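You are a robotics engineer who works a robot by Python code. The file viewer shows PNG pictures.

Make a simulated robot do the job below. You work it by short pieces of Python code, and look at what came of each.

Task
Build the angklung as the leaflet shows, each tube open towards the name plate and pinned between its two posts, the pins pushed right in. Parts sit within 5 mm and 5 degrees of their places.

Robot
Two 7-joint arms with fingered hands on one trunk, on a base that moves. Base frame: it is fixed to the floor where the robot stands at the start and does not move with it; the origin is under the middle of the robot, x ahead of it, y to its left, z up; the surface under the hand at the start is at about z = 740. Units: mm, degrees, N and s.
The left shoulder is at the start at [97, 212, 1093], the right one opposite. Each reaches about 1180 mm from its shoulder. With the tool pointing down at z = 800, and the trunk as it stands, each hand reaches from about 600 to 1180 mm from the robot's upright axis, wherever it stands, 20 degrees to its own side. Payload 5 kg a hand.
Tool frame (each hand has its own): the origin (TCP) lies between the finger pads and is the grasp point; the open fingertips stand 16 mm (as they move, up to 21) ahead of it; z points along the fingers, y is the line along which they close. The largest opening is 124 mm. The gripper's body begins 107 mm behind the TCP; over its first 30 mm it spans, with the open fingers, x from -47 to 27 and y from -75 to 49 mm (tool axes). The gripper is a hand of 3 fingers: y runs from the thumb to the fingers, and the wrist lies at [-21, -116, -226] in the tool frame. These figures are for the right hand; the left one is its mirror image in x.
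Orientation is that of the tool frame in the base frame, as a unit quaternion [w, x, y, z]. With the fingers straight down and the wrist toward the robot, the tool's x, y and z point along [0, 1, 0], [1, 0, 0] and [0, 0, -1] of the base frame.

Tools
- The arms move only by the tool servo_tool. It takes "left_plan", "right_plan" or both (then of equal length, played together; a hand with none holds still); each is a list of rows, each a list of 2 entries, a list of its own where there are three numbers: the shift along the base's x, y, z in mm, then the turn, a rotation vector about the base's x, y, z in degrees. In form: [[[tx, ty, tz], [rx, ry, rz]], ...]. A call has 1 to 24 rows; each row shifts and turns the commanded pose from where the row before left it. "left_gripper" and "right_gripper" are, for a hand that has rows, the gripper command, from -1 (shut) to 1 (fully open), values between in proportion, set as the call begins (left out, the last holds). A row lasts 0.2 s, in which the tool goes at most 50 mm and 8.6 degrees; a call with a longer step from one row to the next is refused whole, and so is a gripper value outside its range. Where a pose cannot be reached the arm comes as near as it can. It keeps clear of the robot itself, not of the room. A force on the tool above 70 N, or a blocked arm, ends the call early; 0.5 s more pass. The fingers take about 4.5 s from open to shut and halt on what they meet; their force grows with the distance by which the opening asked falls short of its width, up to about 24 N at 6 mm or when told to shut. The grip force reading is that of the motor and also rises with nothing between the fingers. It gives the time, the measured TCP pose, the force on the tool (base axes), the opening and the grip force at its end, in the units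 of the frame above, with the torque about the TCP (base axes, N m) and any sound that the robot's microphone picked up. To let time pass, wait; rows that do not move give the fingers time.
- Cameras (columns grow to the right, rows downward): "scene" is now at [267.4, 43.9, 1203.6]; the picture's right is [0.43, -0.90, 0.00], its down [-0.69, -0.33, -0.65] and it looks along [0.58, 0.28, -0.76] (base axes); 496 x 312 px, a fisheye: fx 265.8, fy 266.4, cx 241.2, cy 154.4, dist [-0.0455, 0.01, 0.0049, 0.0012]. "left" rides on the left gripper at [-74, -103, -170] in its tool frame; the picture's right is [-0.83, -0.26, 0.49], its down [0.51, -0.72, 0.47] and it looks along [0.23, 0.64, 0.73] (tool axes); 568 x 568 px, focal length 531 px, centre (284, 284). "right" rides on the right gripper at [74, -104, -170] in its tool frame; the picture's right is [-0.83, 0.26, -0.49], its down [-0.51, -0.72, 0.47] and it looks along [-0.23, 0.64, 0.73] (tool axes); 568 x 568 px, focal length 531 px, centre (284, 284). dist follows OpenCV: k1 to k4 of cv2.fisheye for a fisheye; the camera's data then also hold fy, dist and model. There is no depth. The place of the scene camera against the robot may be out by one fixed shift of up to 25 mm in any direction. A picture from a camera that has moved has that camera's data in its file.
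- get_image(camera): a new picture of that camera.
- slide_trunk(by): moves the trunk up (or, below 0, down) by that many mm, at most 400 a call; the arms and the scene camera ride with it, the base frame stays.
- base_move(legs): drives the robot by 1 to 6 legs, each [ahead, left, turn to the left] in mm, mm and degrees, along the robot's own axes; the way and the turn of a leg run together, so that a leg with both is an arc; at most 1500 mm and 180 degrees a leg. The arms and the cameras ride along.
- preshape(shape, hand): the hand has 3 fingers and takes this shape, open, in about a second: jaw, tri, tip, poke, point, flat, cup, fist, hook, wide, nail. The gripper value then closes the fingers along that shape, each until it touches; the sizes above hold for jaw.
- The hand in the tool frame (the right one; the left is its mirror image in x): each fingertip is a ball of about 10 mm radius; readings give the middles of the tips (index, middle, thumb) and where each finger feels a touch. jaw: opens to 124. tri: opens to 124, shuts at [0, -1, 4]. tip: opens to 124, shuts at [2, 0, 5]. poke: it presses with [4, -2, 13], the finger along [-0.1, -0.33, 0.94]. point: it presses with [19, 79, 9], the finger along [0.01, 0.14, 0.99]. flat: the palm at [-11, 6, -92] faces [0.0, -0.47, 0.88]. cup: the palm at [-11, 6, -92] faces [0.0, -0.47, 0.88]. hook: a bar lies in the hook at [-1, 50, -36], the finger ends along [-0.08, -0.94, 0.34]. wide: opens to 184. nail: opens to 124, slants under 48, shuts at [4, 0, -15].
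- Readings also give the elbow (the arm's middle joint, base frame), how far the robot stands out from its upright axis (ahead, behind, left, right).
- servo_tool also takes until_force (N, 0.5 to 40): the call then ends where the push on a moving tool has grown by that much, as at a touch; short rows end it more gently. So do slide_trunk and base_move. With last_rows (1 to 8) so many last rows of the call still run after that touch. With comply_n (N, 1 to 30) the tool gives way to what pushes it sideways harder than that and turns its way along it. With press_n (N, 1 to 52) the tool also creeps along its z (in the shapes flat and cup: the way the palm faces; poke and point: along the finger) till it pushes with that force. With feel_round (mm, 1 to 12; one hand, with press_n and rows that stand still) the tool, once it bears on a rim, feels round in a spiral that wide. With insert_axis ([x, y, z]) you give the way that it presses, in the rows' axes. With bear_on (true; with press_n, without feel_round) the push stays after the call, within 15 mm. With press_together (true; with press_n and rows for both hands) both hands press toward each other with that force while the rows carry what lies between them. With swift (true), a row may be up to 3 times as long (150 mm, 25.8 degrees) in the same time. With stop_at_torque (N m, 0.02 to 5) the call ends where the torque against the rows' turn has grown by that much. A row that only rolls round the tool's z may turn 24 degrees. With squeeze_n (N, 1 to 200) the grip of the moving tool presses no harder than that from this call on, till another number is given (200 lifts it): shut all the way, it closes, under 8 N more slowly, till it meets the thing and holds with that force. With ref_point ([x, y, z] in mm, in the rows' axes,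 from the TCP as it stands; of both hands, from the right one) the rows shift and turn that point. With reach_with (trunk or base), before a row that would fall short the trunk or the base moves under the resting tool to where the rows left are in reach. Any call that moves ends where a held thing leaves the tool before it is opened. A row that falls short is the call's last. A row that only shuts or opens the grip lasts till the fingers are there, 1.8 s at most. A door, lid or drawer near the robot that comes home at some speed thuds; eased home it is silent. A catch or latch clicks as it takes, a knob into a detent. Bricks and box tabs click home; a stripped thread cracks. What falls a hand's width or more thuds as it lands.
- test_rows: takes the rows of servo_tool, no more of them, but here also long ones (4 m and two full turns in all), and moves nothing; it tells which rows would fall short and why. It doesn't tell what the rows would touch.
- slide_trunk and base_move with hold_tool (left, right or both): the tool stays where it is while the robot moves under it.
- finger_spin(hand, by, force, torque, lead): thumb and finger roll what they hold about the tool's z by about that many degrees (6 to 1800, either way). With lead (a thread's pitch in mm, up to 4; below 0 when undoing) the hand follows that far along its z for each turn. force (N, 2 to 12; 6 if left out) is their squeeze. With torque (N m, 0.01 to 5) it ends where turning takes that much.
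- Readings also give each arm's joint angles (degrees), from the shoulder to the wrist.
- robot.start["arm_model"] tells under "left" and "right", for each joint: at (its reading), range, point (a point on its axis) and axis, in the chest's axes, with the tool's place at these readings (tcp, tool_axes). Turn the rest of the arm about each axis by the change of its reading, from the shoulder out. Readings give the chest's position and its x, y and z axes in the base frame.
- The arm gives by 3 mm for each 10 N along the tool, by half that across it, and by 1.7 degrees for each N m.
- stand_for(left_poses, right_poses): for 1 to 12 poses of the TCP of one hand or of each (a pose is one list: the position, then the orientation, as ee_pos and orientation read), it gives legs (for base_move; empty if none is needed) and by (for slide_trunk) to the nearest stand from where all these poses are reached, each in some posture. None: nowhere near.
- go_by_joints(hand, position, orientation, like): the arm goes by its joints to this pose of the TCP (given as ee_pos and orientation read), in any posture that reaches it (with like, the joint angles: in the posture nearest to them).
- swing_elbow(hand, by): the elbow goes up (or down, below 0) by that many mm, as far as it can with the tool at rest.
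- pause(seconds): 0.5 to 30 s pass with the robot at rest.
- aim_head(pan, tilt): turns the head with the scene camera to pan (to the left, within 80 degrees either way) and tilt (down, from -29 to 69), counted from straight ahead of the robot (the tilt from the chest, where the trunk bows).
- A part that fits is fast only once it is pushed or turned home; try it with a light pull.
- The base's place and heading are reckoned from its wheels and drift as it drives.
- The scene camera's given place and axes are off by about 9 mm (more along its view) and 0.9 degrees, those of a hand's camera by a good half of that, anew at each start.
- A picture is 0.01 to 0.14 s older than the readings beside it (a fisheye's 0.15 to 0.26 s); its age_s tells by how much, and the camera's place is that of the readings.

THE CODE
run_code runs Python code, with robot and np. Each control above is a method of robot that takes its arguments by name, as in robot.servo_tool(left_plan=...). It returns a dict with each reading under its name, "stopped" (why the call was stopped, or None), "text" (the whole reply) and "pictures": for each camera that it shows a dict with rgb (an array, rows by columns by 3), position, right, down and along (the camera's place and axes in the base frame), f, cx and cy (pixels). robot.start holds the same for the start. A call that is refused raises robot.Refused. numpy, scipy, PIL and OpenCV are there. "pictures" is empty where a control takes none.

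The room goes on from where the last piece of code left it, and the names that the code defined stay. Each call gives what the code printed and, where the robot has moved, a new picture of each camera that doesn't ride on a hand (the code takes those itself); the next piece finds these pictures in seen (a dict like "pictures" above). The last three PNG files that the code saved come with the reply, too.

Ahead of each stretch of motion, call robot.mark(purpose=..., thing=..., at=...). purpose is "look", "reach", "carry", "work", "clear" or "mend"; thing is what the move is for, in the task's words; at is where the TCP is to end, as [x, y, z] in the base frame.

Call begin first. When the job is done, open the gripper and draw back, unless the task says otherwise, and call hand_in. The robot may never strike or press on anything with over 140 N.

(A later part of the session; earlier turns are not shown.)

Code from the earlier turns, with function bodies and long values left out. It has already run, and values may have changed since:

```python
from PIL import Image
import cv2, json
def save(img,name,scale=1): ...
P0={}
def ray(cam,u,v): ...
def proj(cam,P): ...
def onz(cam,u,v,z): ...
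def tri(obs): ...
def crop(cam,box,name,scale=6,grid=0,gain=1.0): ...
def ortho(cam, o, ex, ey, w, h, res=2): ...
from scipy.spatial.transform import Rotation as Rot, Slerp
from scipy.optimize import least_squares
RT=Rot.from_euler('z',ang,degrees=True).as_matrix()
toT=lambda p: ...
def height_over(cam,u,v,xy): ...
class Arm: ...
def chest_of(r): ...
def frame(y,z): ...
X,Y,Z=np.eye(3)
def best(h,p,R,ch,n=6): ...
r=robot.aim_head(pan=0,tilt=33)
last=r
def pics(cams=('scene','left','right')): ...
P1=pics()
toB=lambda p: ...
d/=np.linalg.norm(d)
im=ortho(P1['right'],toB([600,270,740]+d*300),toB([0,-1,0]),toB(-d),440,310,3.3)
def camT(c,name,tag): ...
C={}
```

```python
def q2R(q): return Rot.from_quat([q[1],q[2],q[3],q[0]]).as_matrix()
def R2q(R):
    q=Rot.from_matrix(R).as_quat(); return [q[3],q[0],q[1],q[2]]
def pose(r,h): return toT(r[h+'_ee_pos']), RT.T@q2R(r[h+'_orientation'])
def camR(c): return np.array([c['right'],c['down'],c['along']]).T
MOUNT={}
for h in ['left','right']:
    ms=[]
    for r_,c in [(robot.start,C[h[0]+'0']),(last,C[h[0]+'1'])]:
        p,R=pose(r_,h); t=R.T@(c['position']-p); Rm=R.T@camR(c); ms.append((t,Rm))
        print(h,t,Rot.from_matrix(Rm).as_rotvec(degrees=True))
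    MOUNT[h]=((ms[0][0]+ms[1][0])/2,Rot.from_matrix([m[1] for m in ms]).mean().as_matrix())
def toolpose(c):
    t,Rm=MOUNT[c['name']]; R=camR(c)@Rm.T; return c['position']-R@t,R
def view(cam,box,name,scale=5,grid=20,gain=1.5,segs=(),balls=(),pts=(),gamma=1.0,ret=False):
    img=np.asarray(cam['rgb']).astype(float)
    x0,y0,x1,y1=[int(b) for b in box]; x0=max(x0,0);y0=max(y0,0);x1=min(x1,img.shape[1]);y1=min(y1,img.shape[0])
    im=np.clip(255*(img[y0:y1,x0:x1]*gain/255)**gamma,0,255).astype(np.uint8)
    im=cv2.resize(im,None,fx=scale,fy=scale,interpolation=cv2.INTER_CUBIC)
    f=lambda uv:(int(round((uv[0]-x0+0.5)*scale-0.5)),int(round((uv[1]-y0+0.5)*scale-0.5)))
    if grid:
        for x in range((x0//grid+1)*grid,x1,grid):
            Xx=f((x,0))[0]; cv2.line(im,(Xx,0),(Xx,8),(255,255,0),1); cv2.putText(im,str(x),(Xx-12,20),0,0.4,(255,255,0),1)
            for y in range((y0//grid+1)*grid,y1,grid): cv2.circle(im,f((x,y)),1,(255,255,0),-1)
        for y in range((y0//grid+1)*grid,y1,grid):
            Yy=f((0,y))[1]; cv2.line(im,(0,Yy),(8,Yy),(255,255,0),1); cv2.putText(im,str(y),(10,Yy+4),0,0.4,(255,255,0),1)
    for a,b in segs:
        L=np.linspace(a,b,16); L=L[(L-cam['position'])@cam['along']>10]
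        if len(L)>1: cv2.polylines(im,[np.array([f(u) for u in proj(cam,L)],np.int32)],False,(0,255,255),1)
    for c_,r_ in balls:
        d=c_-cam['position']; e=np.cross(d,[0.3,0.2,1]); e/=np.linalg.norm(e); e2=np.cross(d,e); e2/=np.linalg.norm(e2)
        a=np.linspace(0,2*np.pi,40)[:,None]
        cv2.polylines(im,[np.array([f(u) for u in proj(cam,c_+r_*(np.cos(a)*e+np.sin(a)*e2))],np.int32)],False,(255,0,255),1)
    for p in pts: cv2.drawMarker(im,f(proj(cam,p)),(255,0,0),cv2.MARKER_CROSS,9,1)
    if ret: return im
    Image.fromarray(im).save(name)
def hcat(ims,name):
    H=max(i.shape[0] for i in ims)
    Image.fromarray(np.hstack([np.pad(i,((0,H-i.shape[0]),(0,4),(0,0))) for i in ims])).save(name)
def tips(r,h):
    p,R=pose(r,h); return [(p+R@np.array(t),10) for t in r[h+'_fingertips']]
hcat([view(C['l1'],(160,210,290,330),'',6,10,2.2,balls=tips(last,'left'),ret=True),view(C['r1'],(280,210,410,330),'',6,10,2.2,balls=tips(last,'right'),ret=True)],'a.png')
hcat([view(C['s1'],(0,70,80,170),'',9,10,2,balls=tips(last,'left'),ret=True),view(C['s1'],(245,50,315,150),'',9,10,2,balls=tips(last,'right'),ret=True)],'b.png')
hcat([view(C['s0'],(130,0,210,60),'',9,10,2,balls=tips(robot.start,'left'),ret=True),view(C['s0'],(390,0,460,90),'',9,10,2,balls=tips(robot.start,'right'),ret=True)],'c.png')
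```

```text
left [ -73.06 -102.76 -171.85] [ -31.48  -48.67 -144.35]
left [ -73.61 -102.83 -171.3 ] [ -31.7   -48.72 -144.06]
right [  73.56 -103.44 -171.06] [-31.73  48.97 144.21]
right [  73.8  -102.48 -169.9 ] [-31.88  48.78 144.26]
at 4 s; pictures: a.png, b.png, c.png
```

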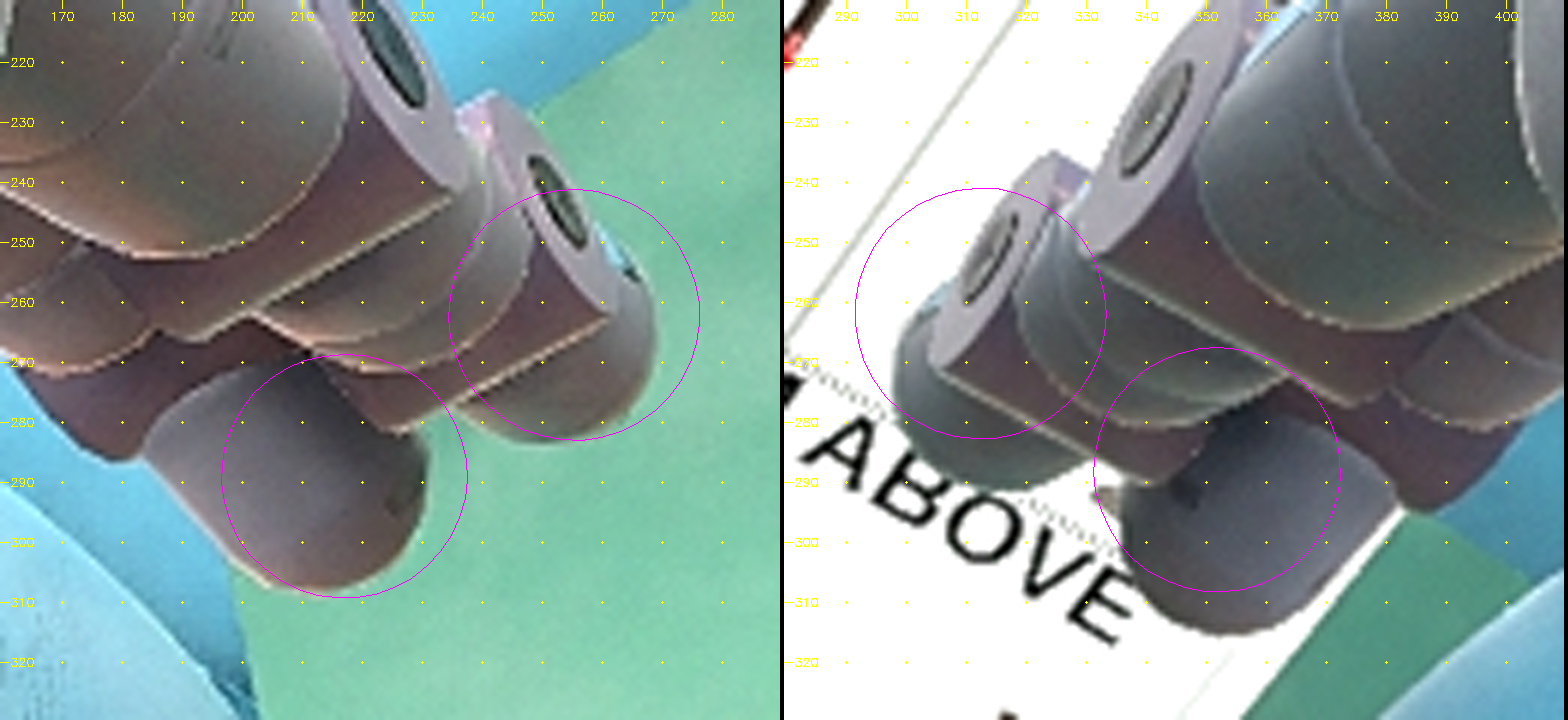

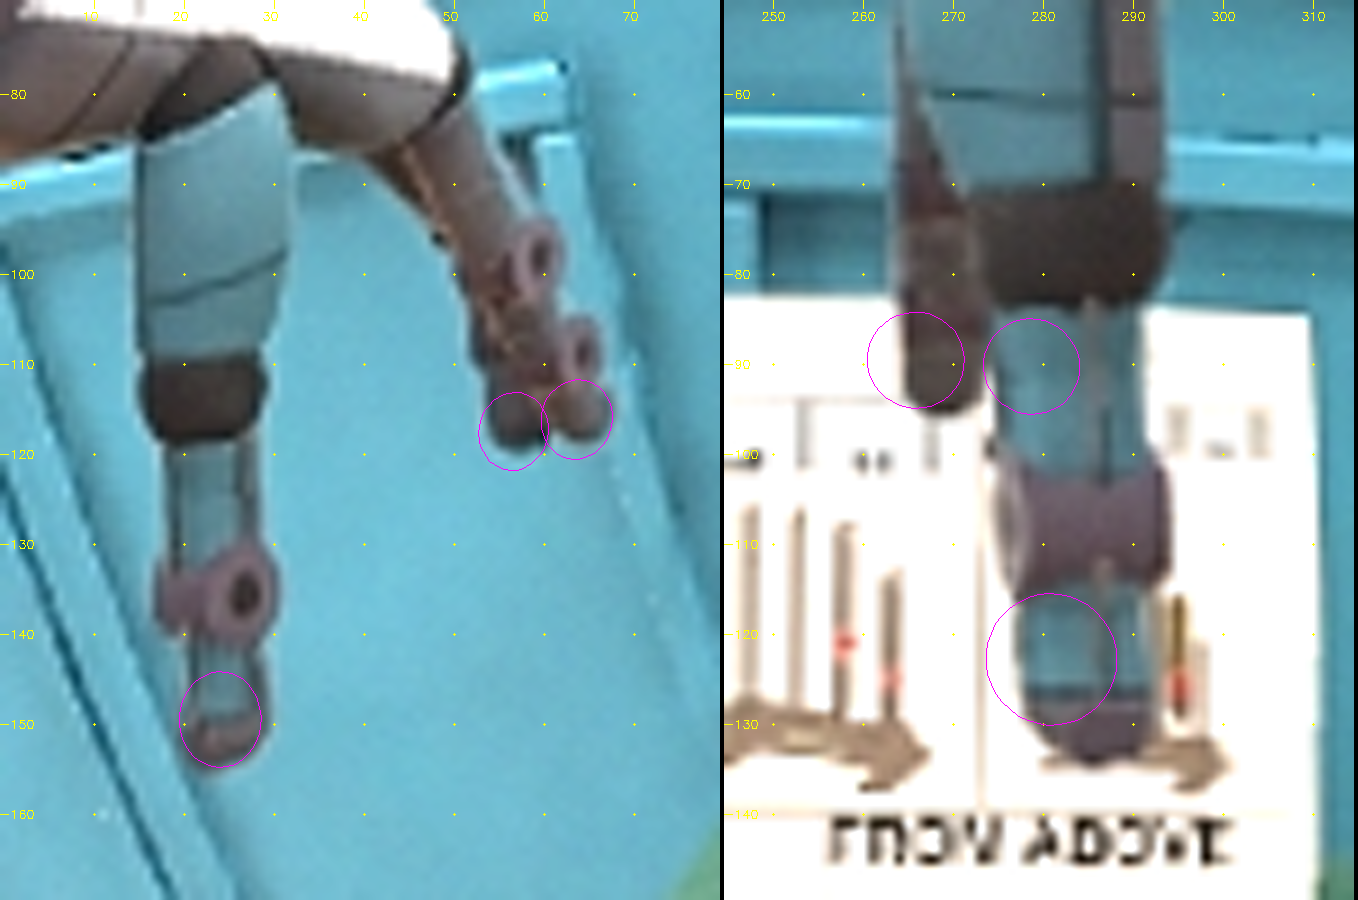

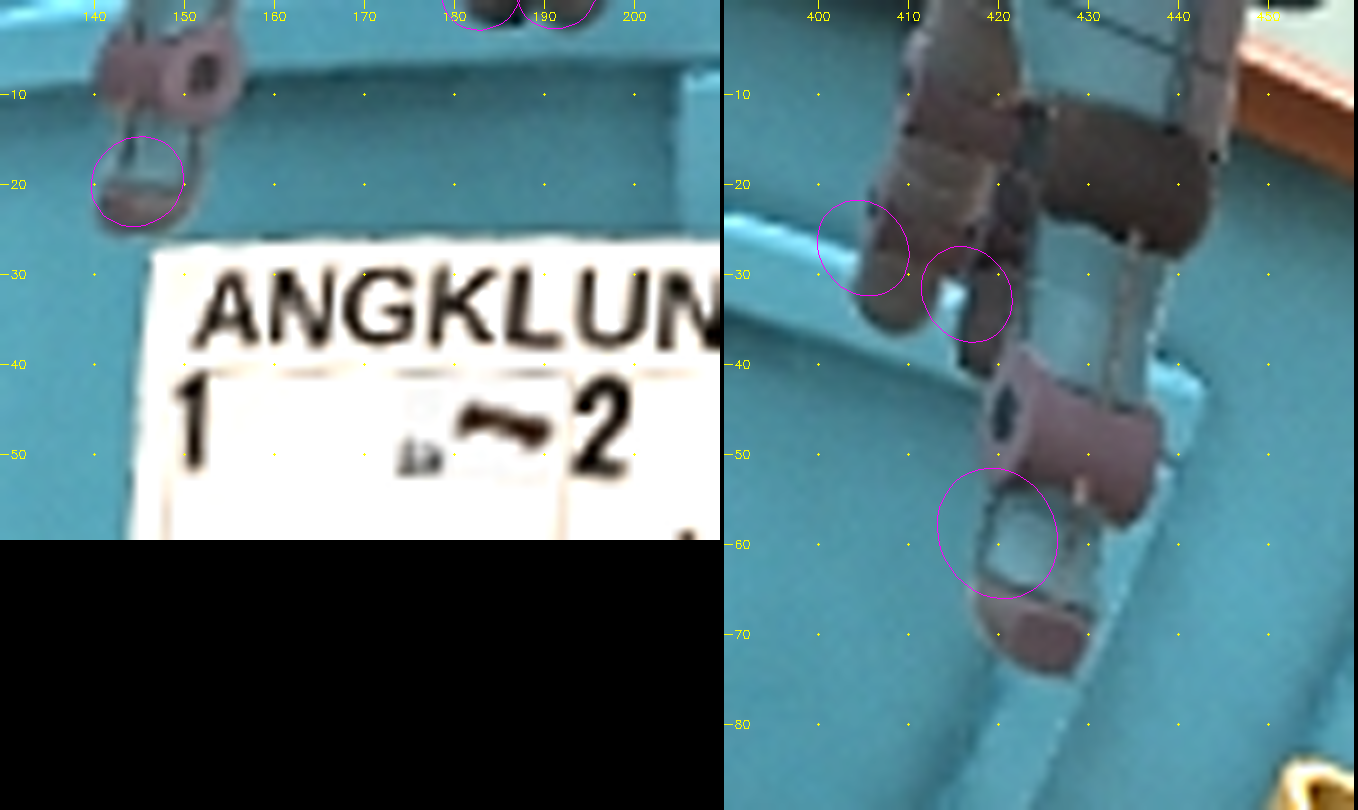

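```python
for h in ['left','right']:
    for r_,c in [(robot.start,P0[h]),(last,P1[h])]:
        cp,cR=chest_of(r_); print(h,cR.T@(c['position']-cp),cR.T@(np.array(r_[h+'_ee_pos'])-cp),Rot.from_matrix(cR.T@camR(c)).as_rotvec(degrees=True))
for i in range(3):
    c=robot.get_image(camera='left')['pictures']['left']; print(c['position'],c['along']*1000,np.abs(c['rgb'].astype(float)-P1['left']['rgb']).mean())
OBS={}  # name -> {tag:(u,v)}
def ob(n,**k): OBS.setdefault(n,{}).update(k)
ob('m1',s0=(147.2,225.8),s1=(186.3,223.0)); ob('m2',s0=(181.8,234.3),s1=(215.3,223.9)); ob('m3',s0=(219.8,242.3),s1=(245.0,224.2),r1=(65.2,480.9)); ob('m4',s0=(259.4,248.8),s1=(274.6,223.8),r1=(140.1,514.3))
ob('sl1',s0=(164.2,230.2),s1=(200.9,223.4)); ob('sl2',s0=(200.6,238.5),s1=(230.1,224.1),r1=(25.6,462.8)); ob('sl3',s0=(239.4,245.6),s1=(259.9,224.1),r1=(103.4,497.8))
ob('Ah1',s0=(117.1,185.3),s1=(149.9,204.6)); ob('Ah2',s0=(97.5,180),s1=(131.1,203.2),l1=(524.7,346.9))
ob('Bh1',s0=(88.3,199.3),s1=(125.9,217),l1=(561,397.6)); ob('Ch1',s0=(98.7,226),s1=(140.4,233.6)); ob('Ch2',s0=(79,219),s1=(120.2,231.4)); ob('Dh2',s0=(34.8,220.9),s1=(73.3,239.4))
ob('Aend',s1=(64.8,197.2),l1=(290,469)); ob('Bend',s1=(71.3,210.7),l1=(359,496.3))
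ob('leafBR',s0=(326.5,185.7),s1=(309.5,187.5),r1=(291.3,408.2)); ob('leafBL',s0=(143.3,158.8),s1=(165.5,187.3),l1=(542,239)); ob('leafTR',s0=(351.5,44.5),s1=(309.5,84.5),r0=(109.5,233)); ob('leafTL',s0=(146.8,27.5),s1=(166,84))
ob('bigHL',s0=(449.6,96.6),s1=(378.6,100.3)); ob('bigHR',s0=(464,101.5),s1=(390.3,101.8),r0=(428,552)); ob('medHL',s0=(467.9,129.4),s1=(399.6,121.2))
ob('smHL',s0=(389.5,134.5),r0=(149,550)); ob('smHR',s0=(400.7,136.8),r0=(190,554)); ob('smTop',s0=(398.8,129),r0=(181,547),s1=(350.8,131.2))
ob('blkBL',s0=(348,167),r0=(64,516),s1=(322,172.3)); ob('blkFL',s0=(351.5,219),s1=(333,201.8)); ob('blkFR',s0=(453,225.7),s1=(412.7,196.3)); ob('blkFLb',s0=(346.7,225.5),s1=(330.7,209.3))
ob('pinA',s0=(401.5,197.8),s1=(364.8,178),r1=(487,533)); ob('pinB',s0=(433.3,201.5),s1=(390,177.3),r1=(544,563)); ob('pinC',s0=(460.3,204),s1=(411.8,176.3))
ob('pinAb',s0=(387,214),s1=(358.3,195),r1=(445,540)); ob('pinBb',s0=(418.4,216),s1=(382.5,194)); ob('pinCb',s0=(444.7,218),s1=(404.2,192))
# known points (fingertips): (tag, point, uv, sigma)
KN=[]
def kn(tag,r_,h,i,uv,s): 
    p,R=(toolpose(C[tag]) if C[tag]['name']==h else pose(r_,h))
    KN.append((tag,p+R@np.array(r_[h+'_fingertips'][i]),np.array(uv,float),s,C[tag]['name']==h))
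kn('l1',last,'left',0,(250,264),1.5);kn('l1',last,'left',1,(211.5,288.5),1.5);kn('r1',last,'right',0,(317,272),1.5);kn('r1',last,'right',1,(355,296),1.5)
kn('s1',last,'left',0,(64,114.6),1);kn('s1',last,'left',1,(57.3,115.7),1);kn('s1',last,'left',2,(24.8,149.5),1.5)
kn('s1',last,'right',0,(269,90.6),1);kn('s1',last,'right',2,(285,125),2)
kn('s0',robot.start,'left',2,(146,19.5),1.5);kn('s0',robot.start,'right',0,(409,31.3),1);kn('s0',robot.start,'right',2,(424.3,65.5),2)
EPOCH={t:(0 if t.endswith('0') and len(t)==2 else 1) for t in C}
CAL={n:np.zeros(6) for n in ['scene','left','right']}; DRIFT=np.zeros(3); PN={}; PT={}
def corr(c,cal=None,pn=None,drift=None):
    cal=CAL[c['name']] if cal is None else cal
    pn=PN.get(c['tag'],np.zeros(6)) if pn is None else pn
    drift=DRIFT if drift is None else drift
    R=camR(c); p=c['position']+R@cal[:3]+pn[:3]; R=Rot.from_rotvec(pn[3:],degrees=True).as_matrix()@R@Rot.from_rotvec(cal[3:],degrees=True).as_matrix()
    if EPOCH.get(c['tag'],1)==0:
        D=Rot.from_euler('z',drift[2],degrees=True).as_matrix(); p=D@p+[drift[0],drift[1],0]; R=D@R
    d=dict(c); d['position']=p; d['right'],d['down'],d['along']=R.T; return d
CONS=[]
def BA(verbose=True,spos=0.5,srot=0.1):
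    global DRIFT
    names=[n for n in OBS if len(OBS[n])>=2]; tags=sorted({t for n in names for t in OBS[n]}|{k[0] for k in KN})
    for n in names:
        if n not in PT: PT[n]=tri([(corr(C[t]),*uv) for t,uv in OBS[n].items()])[0]
    cn=list(CAL)
    x0=np.r_[np.concatenate([CAL[n] for n in cn]),DRIFT,np.concatenate([PN.get(t,np.zeros(6)) for t in tags]),np.concatenate([PT[n] for n in names])]
    byt={t:([i for i,n in enumerate(names) if t in OBS[n]],np.array([OBS[n][t] for n in names if t in OBS[n]],float)) for t in tags}
    def un(x): return dict(zip(cn,x[:18].reshape(3,6))),x[18:21],dict(zip(tags,x[21:21+6*len(tags)].reshape(-1,6))),x[21+6*len(tags):].reshape(-1,3)
    def res(x,rep=False):
        cal,dr,pn,pts=un(x); out=[]
        for t in tags:
            c=corr(C[t],cal[C[t]['name']],pn[t],dr); idx,uv=byt[t]
            if idx:
                e=proj(c,pts[idx])-uv; out.append((e/(0.3 if t[0]=='s' else 0.6)).ravel())
                if rep: print(t,'rms',np.sqrt((e**2).mean()).round(2),'worst',names[idx[np.argmax((e**2).sum(1))]],np.abs(e).max().round(1),pn[t])
            for k in KN:
                if k[0]==t:
                    c2=corr(C[t],cal[C[t]['name']],np.zeros(6) if k[4] else pn[t],np.zeros(3)); e=proj(c2,k[1])-k[2]; out.append(e/k[3])
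                    if rep: print('   kn',e)
            out.append(pn[t]/([spos]*3+[srot]*3))
        out+= [cal['scene']/[10,10,12,.7,.7,.7],cal['left']/[3,3,4,.4,.4,.4],cal['right']/[3,3,4,.4,.4,.4],dr/[5,5,.5]]
        P=dict(zip(names,pts))
        for f in CONS: out.append(np.atleast_1d(f(P)))
        return np.concatenate(out)
    s=least_squares(res,x0,loss='soft_l1',f_scale=2,max_nfev=25)
    cal,DRIFT,pn,pts=un(s.x); CAL.update(cal); PN.update(pn); PT.update(dict(zip(names,pts)))
    if verbose: res(s.x,True); print(CAL,DRIFT,s.cost)
row=['m1','sl1','m2','sl2','m3','sl3','m4']
CONS.append(lambda P:[(P[n][2]-P['m4'][2])/0.1 for n in row[:-1]])
CONS.append(lambda P:np.concatenate([(P[n]-(P['m1']+(P['m4']-P['m1'])*i/6))[:2]/0.1 for i,n in enumerate(row)]))
CONS.append(lambda P:[(P[n][2]-P['Ah1'][2])/0.2 for n in ['Ah2','Bh1','Ch1','Ch2','Dh2','Aend','Bend']])
BA()
for n in PT: print(n,PT[n])
```

```text
left [341.07 338.   382.52] [525.   411.3  303.61] [-59.41  85.99 -29.9 ]
left [340.8  337.12 381.58] [524.31 410.89 302.74] [-59.29  85.98 -29.75]
right [327.45  21.1  414.74] [511.24 -52.7  336.35] [-101.6    70.22  -92.4 ]
right [328.24  20.17 414.57] [510.84 -53.47 336.8 ] [-101.65   70.23  -92.41]
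[ 200.1  449.8 1215.3] [ 557.   390.9 -732.7] 0.9057850624876017
[ 200.1  449.8 1215.3] [ 557.   390.9 -732.7] 4.481188628248363
[ 200.1  449.8 1215.3] [ 557.   390.9 -732.7] 8.060619586060966
l1 rms 0.36 worst Bh1 0.8 [ 0.02 -0.06  0.25  0.01 -0.03 -0.  ]
   kn [ 0.27 -0.79]
   kn [0.53 1.35]
r0 rms 0.38 worst leafTR 0.6 [-0.32 -0.03  0.86 -0.05  0.    0.  ]
r1 rms 13.87 worst pinAb 33.6 [-0.09 -0.9  -3.33  0.06  0.77 -0.05]
   kn [-0.29 -5.15]
   kn [ 1.41 -2.77]
s0 rms 1.1 worst pinA 5.0 [ 0.37  0.66 -0.34  0.07 -0.15  0.1 ]
   kn [0.58 0.98]
   kn [-2.03 -1.77]
   kn [-2.38 -3.64]
s1 rms 1.68 worst pinAb 8.1 [-0.42 -0.17  0.59 -0.02  0.18 -0.11]
   kn [-0.21  1.01]
   kn [-0.55  1.19]
   kn [-0.53 -0.39]
   kn [-2.97 -0.72]
   kn [-3.96 -1.32]
{'scene': array([-1.  , -2.36, -0.69, -0.09, -0.01, -0.25]), 'left': array([ 1.45, -0.17, -0.64,  0.14,  0.24, -0.07]), 'right': array([ 2.59, -0.48,  1.85,  0.38, -1.07, -0.35])} [-1.04  1.29 -0.39] 737.7098837967942
m1 [422.11 165.42 794.17]
m2 [422.06  99.79 794.16]
m3 [421.99  34.14 794.15]
m4 [421.96 -31.49 794.15]
sl1 [422.09 132.6  794.16]
sl2 [422.01  66.93 794.15]
sl3 [421.99   1.34 794.15]
Ah1 [501.68 279.5  770.32]
Ah2 [504.15 337.55 770.23]
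Bh1 [454.48 337.17 770.17]
Ch1 [401.71 279.02 770.37]
Ch2 [401.9  333.83 770.4 ]
Dh2 [356.65 458.7  770.38]
Aend [504.55 571.98 770.31]
Bend [455.05 518.08 770.27]
leafBR [ 602.47 -157.09  742.31]
leafBL [604.01 265.25 741.42]
leafTR [ 755.37 -162.19 1001.13]
leafTL [ 741.92  256.97 1009.99]
bigHL [ 579.64 -294.55 1035.38]
bigHR [ 613.15 -356.05 1017.4 ]
medHL [ 588.14 -384.47  977.96]
smHL [ 613.67 -240.77  905.18]
smHR [ 614.08 -266.8   904.37]
smTop [ 614.57 -253.6   924.11]
blkBL [ 648.66 -206.76  760.94]
blkFL [ 505.   -197.84  778.89]
blkFR [ 503.96 -466.61  778.3 ]
blkFLb [ 503.98 -197.33  752.34]
pinA [ 488.34 -256.06  891.63]
pinB [ 495.06 -336.2   880.99]
pinC [ 521.64 -443.22  840.36]
pinAb [ 486.8  -253.62  840.96]
pinBb [ 522.77 -360.72  780.34]
pinCb [ 519.28 -437.79  784.47]
at 4 s; pictures: none, as the robot has not moved
```

```python
del OBS['pinA']['r1'],OBS['pinAb']['r1']
ob('pinB',r1=(487,533));ob('pinC',r1=(544,563));ob('pinBb',r1=(445,540))
PN.clear();PT.clear()
for n in CAL: CAL[n]=np.zeros(6)
BA()
for n in PT: print(n,PT[n])
c=corr(C['r1']);z=PT['m4'][2]
for n,L in dict(m4=[(138.5,503),(149.4,508),(142,525.7),(130.8,520.8)],m3=[(64,469.5),(75.8,474.7),(66.8,492.3),(54.5,486.7)],s3=[(94.7,487.4),(117.3,497.6),(112.5,508),(89.5,498)],s2=[(14.5,451),(43.3,464),(37,474.6),(7.7,461.8)],base=[(178.6,499),(156,556.5)]).items():
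    print(n,np.array([onz(c,*u,z) for u in L]).round(1).tolist())
c=corr(C['l1']);z=PT['Ah2'][2]
for n,L in dict(A=[(288,462.5),(292.5,476),(567,315.5),(567,333)],hole=[(518.7,346),(526.8,341.8),(530.8,348),(523,352)],B=[(356.6,489),(362,503.5)],C=[(349,562),(567,463),(567,486)]).items():
    print(n,np.array([onz(c,*u,z) for u in L]).round(1).tolist())
```

```text
l1 rms 0.26 worst Bh1 0.6 [ 0.04 -0.14  0.09 -0.02 -0.03 -0.03]
   kn [-0.18 -0.57]
   kn [0.12 1.49]
r0 rms 0.29 worst blkBL 0.6 [ 0.13 -0.23 -0.05 -0.01 -0.05  0.02]
r1 rms 0.37 worst leafBR 1.2 [-1.   -0.17  0.06 -0.07  0.32 -0.16]
   kn [-0.67 -2.69]
   kn [-0.4  -1.57]
s0 rms 0.36 worst pinC 1.1 [ 0.14  0.55 -0.53  0.08 -0.16  0.11]
   kn [0.69 0.15]
   kn [-1.55 -2.18]
   kn [-1.52 -4.21]
s1 rms 0.55 worst bigHR 1.1 [-0.25 -0.13  0.54 -0.03  0.2  -0.13]
   kn [-0.79  0.53]
   kn [-1.16  0.72]
   kn [-1.27 -0.74]
   kn [-2.6 -1.3]
   kn [-3.09 -1.92]
{'scene': array([-3.17, -1.88,  0.78, -0.11,  0.17, -0.24]), 'left': array([ 1.84, -0.01, -0.93,  0.2 ,  0.21, -0.14]), 'right': array([-1.77, -4.89, -6.38, -0.38, -0.16, -0.07])} [-0.4   1.36 -0.5 ] 154.31265194987304
m1 [423.18 165.49 793.53]
m2 [422.77  99.72 793.53]
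m3 [422.34  33.93 793.52]
m4 [421.94 -31.84 793.53]
sl1 [422.98 132.59 793.53]
sl2 [422.56  66.81 793.52]
sl3 [422.15   1.05 793.53]
Ah1 [504.54 280.29 767.41]
Ah2 [505.85 336.65 767.41]
Bh1 [455.56 336.18 767.34]
Ch1 [404.18 280.08 767.43]
Ch2 [404.67 335.21 767.43]
Dh2 [359.86 460.63 767.41]
Aend [505.88 571.96 767.43]
Bend [456.06 517.77 767.41]
leafBR [ 601.18 -158.    742.09]
leafBL [604.62 264.   741.02]
leafTR [ 756.94 -161.97 1000.89]
leafTL [ 753.46  261.24 1004.35]
bigHL [ 566.11 -283.93 1041.13]
bigHR [ 608.89 -356.23 1019.52]
medHL [ 575.38 -372.38  984.84]
smHL [ 610.67 -239.29  906.92]
smHR [ 610.67 -265.45  906.34]
smTop [ 611.7  -252.57  924.61]
blkBL [ 646.11 -206.68  761.83]
blkFL [ 502.17 -196.09  782.34]
blkFR [ 496.09 -456.82  787.38]
blkFLb [ 501.24 -195.7   755.92]
pinA [ 517.21 -276.01  846.79]
pinB [ 534.09 -376.04  824.67]
pinC [ 533.98 -460.43  824.87]
pinAb [ 514.1  -271.96  791.34]
pinBb [ 531.84 -372.41  766.35]
pinCb [ 511.35 -428.8   793.24]
m4 [[429.4, -26.7, 793.5], [429.3, -36.7, 793.5], [415.1, -36.7, 793.5], [415.1, -26.7, 793.5]]
m3 [[429.5, 38.8, 793.5], [429.5, 28.8, 793.5], [415.4, 28.6, 793.5], [415.5, 38.9, 793.5]]
s3 [[426.7, 10.9, 793.5], [426.6, -9.0, 793.5], [418.2, -9.0, 793.5], [418.2, 10.9, 793.5]]
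s2 [[427.1, 78.3, 793.5], [427.0, 54.7, 793.5], [418.3, 54.8, 793.5], [418.3, 78.3, 793.5]]
base [[445.2, -57.0, 793.5], [398.8, -56.9, 793.5]]
A [[512.1, 571.9, 767.4], [498.5, 571.4, 767.4], [512.7, 294.9, 767.4], [499.5, 303.4, 767.4]]
hole [[508.7, 340.3, 767.4], [508.7, 333.0, 767.4], [502.3, 333.3, 767.4], [502.4, 340.2, 767.4]]
B [[462.4, 517.6, 767.4], [449.7, 517.5, 767.4]]
C [[413.2, 545.1, 767.4], [412.5, 359.5, 767.4], [398.9, 368.3, 767.4]]
at 4 s; pictures: none, as the robot has not moved
```

```python
from scipy.sparse import lil_matrix
NC=10
def corr(c,cal=None,pn=None,drift=None):
    if isinstance(c,str): c=C[c]
    cal=CAL[c['name']] if cal is None else cal
    pn=PN.get(c['tag'],np.zeros(6)) if pn is None else pn
    drift=DRIFT if drift is None else drift
    rv=lambda v: cv2.Rodrigues(np.radians(np.asarray(v,float)))[0]
    R=camR(c); p=c['position']+R@cal[:3]+pn[:3]; R=rv(pn[3:])@R@rv(cal[3:6])
    if EPOCH.get(c['tag'],1)==0:
        D=rv([0,0,drift[2]]); p=D@p+[drift[0],drift[1],0]; R=D@R
    d=dict(c); d['position']=p; d['right'],d['down'],d['along']=R.T
    d['f']=c['f']*(1+cal[6]/100); d['cx']=c['cx']+cal[7]; d['cy']=c['cy']+cal[8]
    if 'fy' in c: d['fy']=c['fy']*(1+cal[6]/100); d['dist']=c['dist']+[cal[9]/100,0,0,0]
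    return d
PRI={'scene':np.array([10,10,12,.7,.7,.7,1.5,3,3,1]),'left':np.array([3,3,4,.4,.4,.4,.7,.5,.5,1]),'right':np.array([3,3,4,.4,.4,.4,.7,.5,.5,1])}
def BA(verbose=True,spos=0.5,srot=0.1,only=None):
    global DRIFT
    names=[n for n in OBS if len(OBS[n])>=2]; tags=sorted({t for n in names for t in OBS[n]}|{k[0] for k in KN})
    for n in names:
        if n not in PT: PT[n]=tri([(corr(C[t]),*uv) for t,uv in OBS[n].items()])[0]
    cn=list(CAL); n0=3*NC
    x0=np.r_[np.concatenate([CAL[n] for n in cn]),DRIFT,np.concatenate([PN.get(t,np.zeros(6)) for t in tags]),np.concatenate([PT[n] for n in names])]
    byt={t:([i for i,n in enumerate(names) if t in OBS[n]],np.array([OBS[n][t] for n in names if t in OBS[n]],float)) for t in tags}
    def un(x): return dict(zip(cn,x[:n0].reshape(3,NC))),x[n0:n0+3],dict(zip(tags,x[n0+3:n0+3+6*len(tags)].reshape(-1,6))),x[n0+3+6*len(tags):].reshape(-1,3)
    def res(x,rep=False):
        cal,dr,pn,pts=un(x); out=[]
        for t in tags:
            c=corr(C[t],cal[C[t]['name']],pn[t],dr); idx,uv=byt[t]; rp=rep and (only is None or t in only)
            if idx:
                e=proj(c,pts[idx])-uv; out.append((e/(0.3 if t[0]=='s' else 0.6)).ravel())
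                if rp: print(t,'rms',np.sqrt((e**2).mean()).round(2),'worst',names[idx[np.argmax((e**2).sum(1))]],np.abs(e).max().round(1),pn[t])
            for k in KN:
                if k[0]==t:
                    c2=corr(C[t],cal[C[t]['name']],np.zeros(6) if k[4] else pn[t],np.zeros(3)); e=proj(c2,k[1])-k[2]; out.append(e/k[3])
                    if rp: print('   kn',e)
            out.append(pn[t]/([spos]*3+[srot]*3))
        out+= [cal[n]/PRI[n] for n in cn]+[dr/[5,5,.5]]
        P=dict(zip(names,pts))
        for f in CONS: out.append(np.atleast_1d(f(P)))
        return np.concatenate(out)
    s=least_squares(res,x0,loss='soft_l1',f_scale=2,max_nfev=25)
    cal,DRIFT,pn,pts=un(s.x); CAL.update(cal); PN.update(pn); PT.update(dict(zip(names,pts)))
    if verbose: res(s.x,True); print(CAL,DRIFT,s.cost)
for n in CAL: CAL[n]=np.zeros(NC)
PN.clear()
BA()
for n in PT: print(n,PT[n])
```

```text
l1 rms 0.19 worst Ah2 0.5 [-0.01  0.04  0.03  0.01 -0.01  0.01]
   kn [ 0.   -1.03]
   kn [0.47 0.93]
r0 rms 0.09 worst smHL 0.2 [-0.01  0.05 -0.06  0.01  0.02  0.02]
r1 rms 0.21 worst leafBR 0.4 [-0.03  0.06  0.07 -0.   -0.01  0.  ]
   kn [ 0.11 -0.73]
   kn [0.06 0.46]
s0 rms 0.1 worst Ah2 0.4 [ 0.09 -0.05  0.08 -0.01 -0.11 -0.02]
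   kn [ 0.52 -0.13]
   kn [-0.11 -0.3 ]
   kn [-0.06 -0.85]
s1 rms 0.12 worst leafBR 0.5 [-0.04  0.08 -0.08  0.01  0.11  0.02]
   kn [-0.07  0.17]
   kn [-0.47  0.29]
   kn [-0.75 -0.61]
   kn [-0.52 -0.01]
   kn [-0.83  0.83]
{'scene': array([-4.56, -8.26,  2.37, -0.39,  0.25, -0.59,  0.02,  0.34, -0.87, -0.11]), 'left': array([ 2.2 , -0.34, -1.4 ,  0.07,  0.12, -0.13, -0.16, -0.01,  0.02,  0.  ]), 'right': array([-2.33, -3.32, -5.96,  0.15, -0.14, -0.28, -0.73, -0.03,  0.02,  0.  ])} [ 2.32 -1.38  0.14] 17.685947890768816
m1 [426.78 168.18 791.53]
m2 [427.21 101.94 791.53]
m3 [427.63  35.67 791.53]
m4 [428.07 -30.57 791.53]
sl1 [427.   135.04 791.53]
sl2 [427.43  68.79 791.53]
sl3 [427.86   2.56 791.53]
Ah1 [505.18 282.52 766.75]
Ah2 [505.05 337.83 766.8 ]
Bh1 [454.82 337.17 766.73]
Ch1 [405.09 281.83 766.75]
Ch2 [404.75 336.81 766.76]
Dh2 [358.13 461.46 766.74]
Aend [504.48 573.52 766.76]
Bend [454.75 519.08 766.74]
leafBR [ 609.57 -155.86  741.05]
leafBL [602.07 265.42 743.37]
leafTR [ 761.07 -154.36 1001.74]
leafTL [ 745.72  262.57 1005.8 ]
bigHL [ 609.43 -306.14 1026.68]
bigHR [ 615.52 -348.26 1023.65]
medHL [ 615.79 -399.    968.46]
smHL [ 615.47 -232.66  912.98]
smHR [ 615.84 -258.35  912.65]
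smTop [ 616.99 -246.52  928.65]
blkBL [ 650.84 -201.37  765.3 ]
blkFL [ 520.69 -201.95  765.89]
blkFR [ 523.6  -483.57  764.12]
blkFLb [ 519.39 -201.66  738.55]
pinA [ 541.64 -288.14  828.77]
pinB [ 541.92 -373.48  827.98]
pinC [ 543.12 -459.24  827.37]
pinAb [ 536.88 -283.34  771.77]
pinBb [ 541.09 -371.85  767.26]
pinCb [ 539.61 -453.55  769.99]
at 4 s; pictures: none, as the robot has not moved
```

```python
from scipy.interpolate import CubicSpline, PchipInterpolator
from scipy.ndimage import gaussian_filter1d
Rx=lambda a:Rot.from_euler('x',a,degrees=True).as_matrix(); Ry=lambda a:Rot.from_euler('y',a,degrees=True).as_matrix(); Rz=lambda a:Rot.from_euler('z',a,degrees=True).as_matrix()
DOWN=frame(X,-Z)
CMD={}
for h in ['left','right']:
    p1,R1=pose(last,h); p2,R2=toolpose(C[h[0]+'1']); CMD[h]=((p1+p2)/2,Rot.from_matrix([R1,R2]).mean().as_matrix())
def path(start,wps,v=42,w=7.8,blend=1.0):
    # polyline in pose space, corners rounded; returns dense poses and their "row" cost
    P=[np.array(start[0],float)];Rs=[start[1]]
    for wp in wps:
        P.append(np.array(wp[0],float)); Rs.append(Rs[-1] if wp[1] is None else wp[1])
    vs=[(wp[2] if len(wp)>2 else v) for wp in wps]
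    cost=[max(np.linalg.norm(P[i+1]-P[i])/vs[i],np.degrees(Rot.from_matrix(Rs[i+1]@Rs[i].T).magnitude())/w,1e-3) for i in range(len(wps))]
    T=np.r_[0,np.cumsum(cost)]
    Q=Rot.from_matrix(Rs).as_quat()
    t=np.arange(-blend,T[-1]+blend+0.02,0.02); tc=np.clip(t,0,T[-1])
    pos=np.stack([np.interp(tc,T,np.array(P)[:,k]) for k in range(3)],1)
    q=Slerp(T,Rot.from_quat(Q))(tc).as_quat()
    for i in range(1,len(q)):
        if q[i]@q[i-1]<0:q[i]*=-1
    n=int(blend/0.02); k=np.ones(2*n+1)/(2*n+1)
    sm=lambda a:np.stack([np.convolve(np.pad(a[:,j],n,mode='edge'),k,'valid') for j in range(a.shape[1])],1)
    return sm(pos),sm(q),t[-1]-t[0]
def plan(left=None,right=None,n=None,delay={},stretch=True,**k):
    ps={h:path(CMD[h],w_,**k) for h,w_ in (('left',left),('right',right)) if w_ is not None}
    N=max([int(np.ceil(p[2]))+delay.get(h,0) for h,p in ps.items()]+[n or 1]); out={}
    for h,(pos,q,T) in ps.items():
        d=delay.get(h,0); M=N-d if stretch else int(np.ceil(T))
        idx=np.round(np.clip((np.arange(N+1)-d)/M,0,1)*(len(pos)-1)).astype(int)
        out[h]=(pos[idx],Rot.from_quat(q[idx]).as_matrix())
    return out
def rows_of(pl):
    pos,Rs=pl
    return [[(RT@(pos[i+1]-pos[i])).round(3).tolist(),(RT@Rot.from_matrix(Rs[i+1]@Rs[i].T).as_rotvec(degrees=True)).round(4).tolist()] for i in range(len(pos)-1)]
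G=lambda w_:float(np.clip(2*w_/124-1,-1,1))
LOG=[]
def report(r,hs=('left','right')):
    print('t',r['clock'],'stopped:',r['stopped'])
    for h in hs:
        p,R=pose(r,h)
        print(' ',h,'pos',p,'err',p-CMD[h][0],'rot err',Rot.from_matrix(R@CMD[h][1].T).as_rotvec(degrees=True),'F',toT(r[h+'_wrist_force']),'M',toT(r[h+'_moment']),'w',r[h+'_grip_width'],'gf',r[h+'_gripper_force'])
        print('    q',r[h+'_joint angles'],'elbow',toT(r[h+'_elbow']).round(0),'tips',r[h+'_fingertips'])
    for l in r['text'].split('\n'):
        if l.split(':')[0] not in robot.start: print('  |',l)
def test(pl):
    N=len(next(iter(pl.values()))[0])-1
    idx=np.unique(np.round(np.linspace(0,N,min(N,24)+1)).astype(int))
    r=robot.test_rows(**{h+'_plan':rows_of((p[0][idx],p[1][idx])) for h,p in pl.items()}); print(N,'rows:',r['text'])
def run(pl,lg=None,rg=None,quiet=False,**k):
    global last
    rows={h:rows_of(p) for h,p in pl.items()}; N=len(next(iter(rows.values())))
    for a in range(0,N,24):
        kw={h+'_plan':r_[a:a+24] for h,r_ in rows.items()}
        if lg is not None and a==0: kw['left_gripper']=lg
        if rg is not None and a==0: kw['right_gripper']=rg
        last=robot.servo_tool(**kw,**k); LOG.append(last)
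        for h in pl: CMD[h]=(pl[h][0][min(a+24,N)].copy(),pl[h][1][min(a+24,N)].copy())
        if last['stopped']: break
    if not quiet: report(last,list(pl))
    return last
def hold(h,n=1): return {h:(np.array([CMD[h][0]]*(n+1)),np.array([CMD[h][1]]*(n+1)))}
def mark(purpose,thing,at): robot.mark(purpose=purpose,thing=thing,at=toB(at).round(1).tolist())
SHOT=[1]; ST={}
def snap(*cams):
    SHOT[0]+=1; out=[]
    for c in cams:
        t=c[0]+'_%d'%SHOT[0]; C[t]=camT(robot.get_image(camera=c)['pictures'][c],c,t); out.append(t); ST[t]=(last,dict(CMD))
    print(out); return out
c=corr('l1')
for u in [(380,436),(389,432),(403,489),(412,485),(502,374),(512,369),(536,426),(547,420)]: print(onz(c,*u,758))
pl=plan(left=[([405,432,815],DOWN)],right=[([360,-20,875],Rz(35)@DOWN)],n=12)
test(pl)
print(pl['left'][0][:,2])
```

```text
[496.86 483.66 758.  ]
[496.36 474.61 758.  ]
[447.3  483.28 758.  ]
[447.06 474.83 758.  ]
[496.53 364.71 758.  ]
[496.44 355.59 758.  ]
[446.69 364.3  758.  ]
[447.18 354.78 758.  ]
12 rows: every row is in reach
left fingertips at the last pose, as now bent (base frame): [[347.0, 535.0, 811.0], [340.0, 559.0, 810.0], [207.0, 506.0, 813.0]]
right fingertips at the last pose, as now bent (base frame): [[391.0, 137.0, 871.0], [410.0, 122.0, 870.0], [306.0, 21.0, 873.0]]
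[1043.98 1039.88 1027.83 1007.05  981.32  955.42  928.69  902.79  876.89  851.22  831.2   818.87  815.  ]
at 4 s; pictures: scene
```

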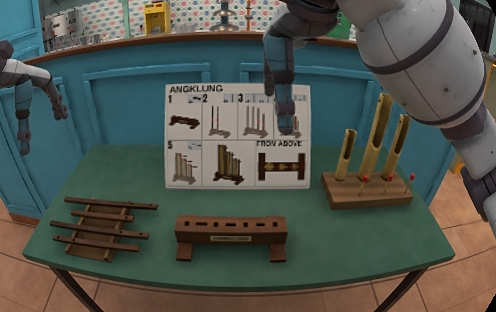

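```python
mark('reach','long post',[405,435,766])
pl=plan(left=[([405,435,805],DOWN)],right=[([360,-20,875],Rz(35)@DOWN)],n=16)
run(pl,lg=G(32),rg=G(32))
ts,tl,tr=snap('scene','left','right')
def rect(c,a,b,R=np.eye(3)):
    c=np.array(c,float); P=[c+R@np.array([sx*a/2,sy*b/2,0]) for sx,sy in [(1,1),(1,-1),(-1,-1),(-1,1)]]
    return [(P[i],P[(i+1)%4]) for i in range(4)]
postsegs=rect([505,417.5,766.8],13,312)+rect([454.8,418,766.8],13,202)+rect([404.8,417.5,766.8],13,312)+rect([357,405,766.8],13,257)
basesegs=sum([rect(PT[m],14.2,10.2) for m in ['m1','m2','m3','m4']],[])
view(corr(tl),(0,0,568,568),'a.png',2.5,20,1.6,segs=postsegs,balls=tips(last,'left'))
view(corr(tr),(0,0,568,568),'b.png',2.5,20,1.6,segs=basesegs,balls=tips(last,'right'))
view(corr(ts),(0,100,250,290),'c.png',6,10,1.6,balls=tips(last,'left'))
```

```text
t 7.4 stopped: None
  left pos [405.88 435.99 805.2 ] err [0.88 0.99 0.2 ] rot err [ 0.   -0.   -0.23] F [-0.05 -0.19 -0.1 ] M [-0.02 -0.   -0.01] w 31.3 gf 0.0
    q [52.4, 60.4, -9.0, 122.5, 49.4, -81.5, 32.6] elbow [-64. 669. 872.] tips [[-7.7, 24.8, 5.2], [15.3, 25.3, 4.8], [0.5, -26.6, 4.0]]
  right pos [359.95 -20.75 874.8 ] err [-0.05 -0.75 -0.2 ] rot err [-0.12  0.23 -0.23] F [ 0.72 -0.41 -0.2 ] M [0.01 0.02 0.01] w 31.8 gf 0.0
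    q [101.8, 48.5, -61.7, 130.1, 60.1, -79.3, 40.2] elbow [ 145. -507.  971.] tips [[7.6, 25.4, 4.4], [-14.8, 25.5, 4.5], [-0.4, -27.4, 3.9]]
  | left joints allow a turn about the tool's z of: [210.0, -120.0]
  | right joints allow a turn about the tool's z of: [120.0, -220.0]
['s_2', 'l_2', 'r_2']
at 7 s; pictures: scene, a.png, b.png, c.png
```

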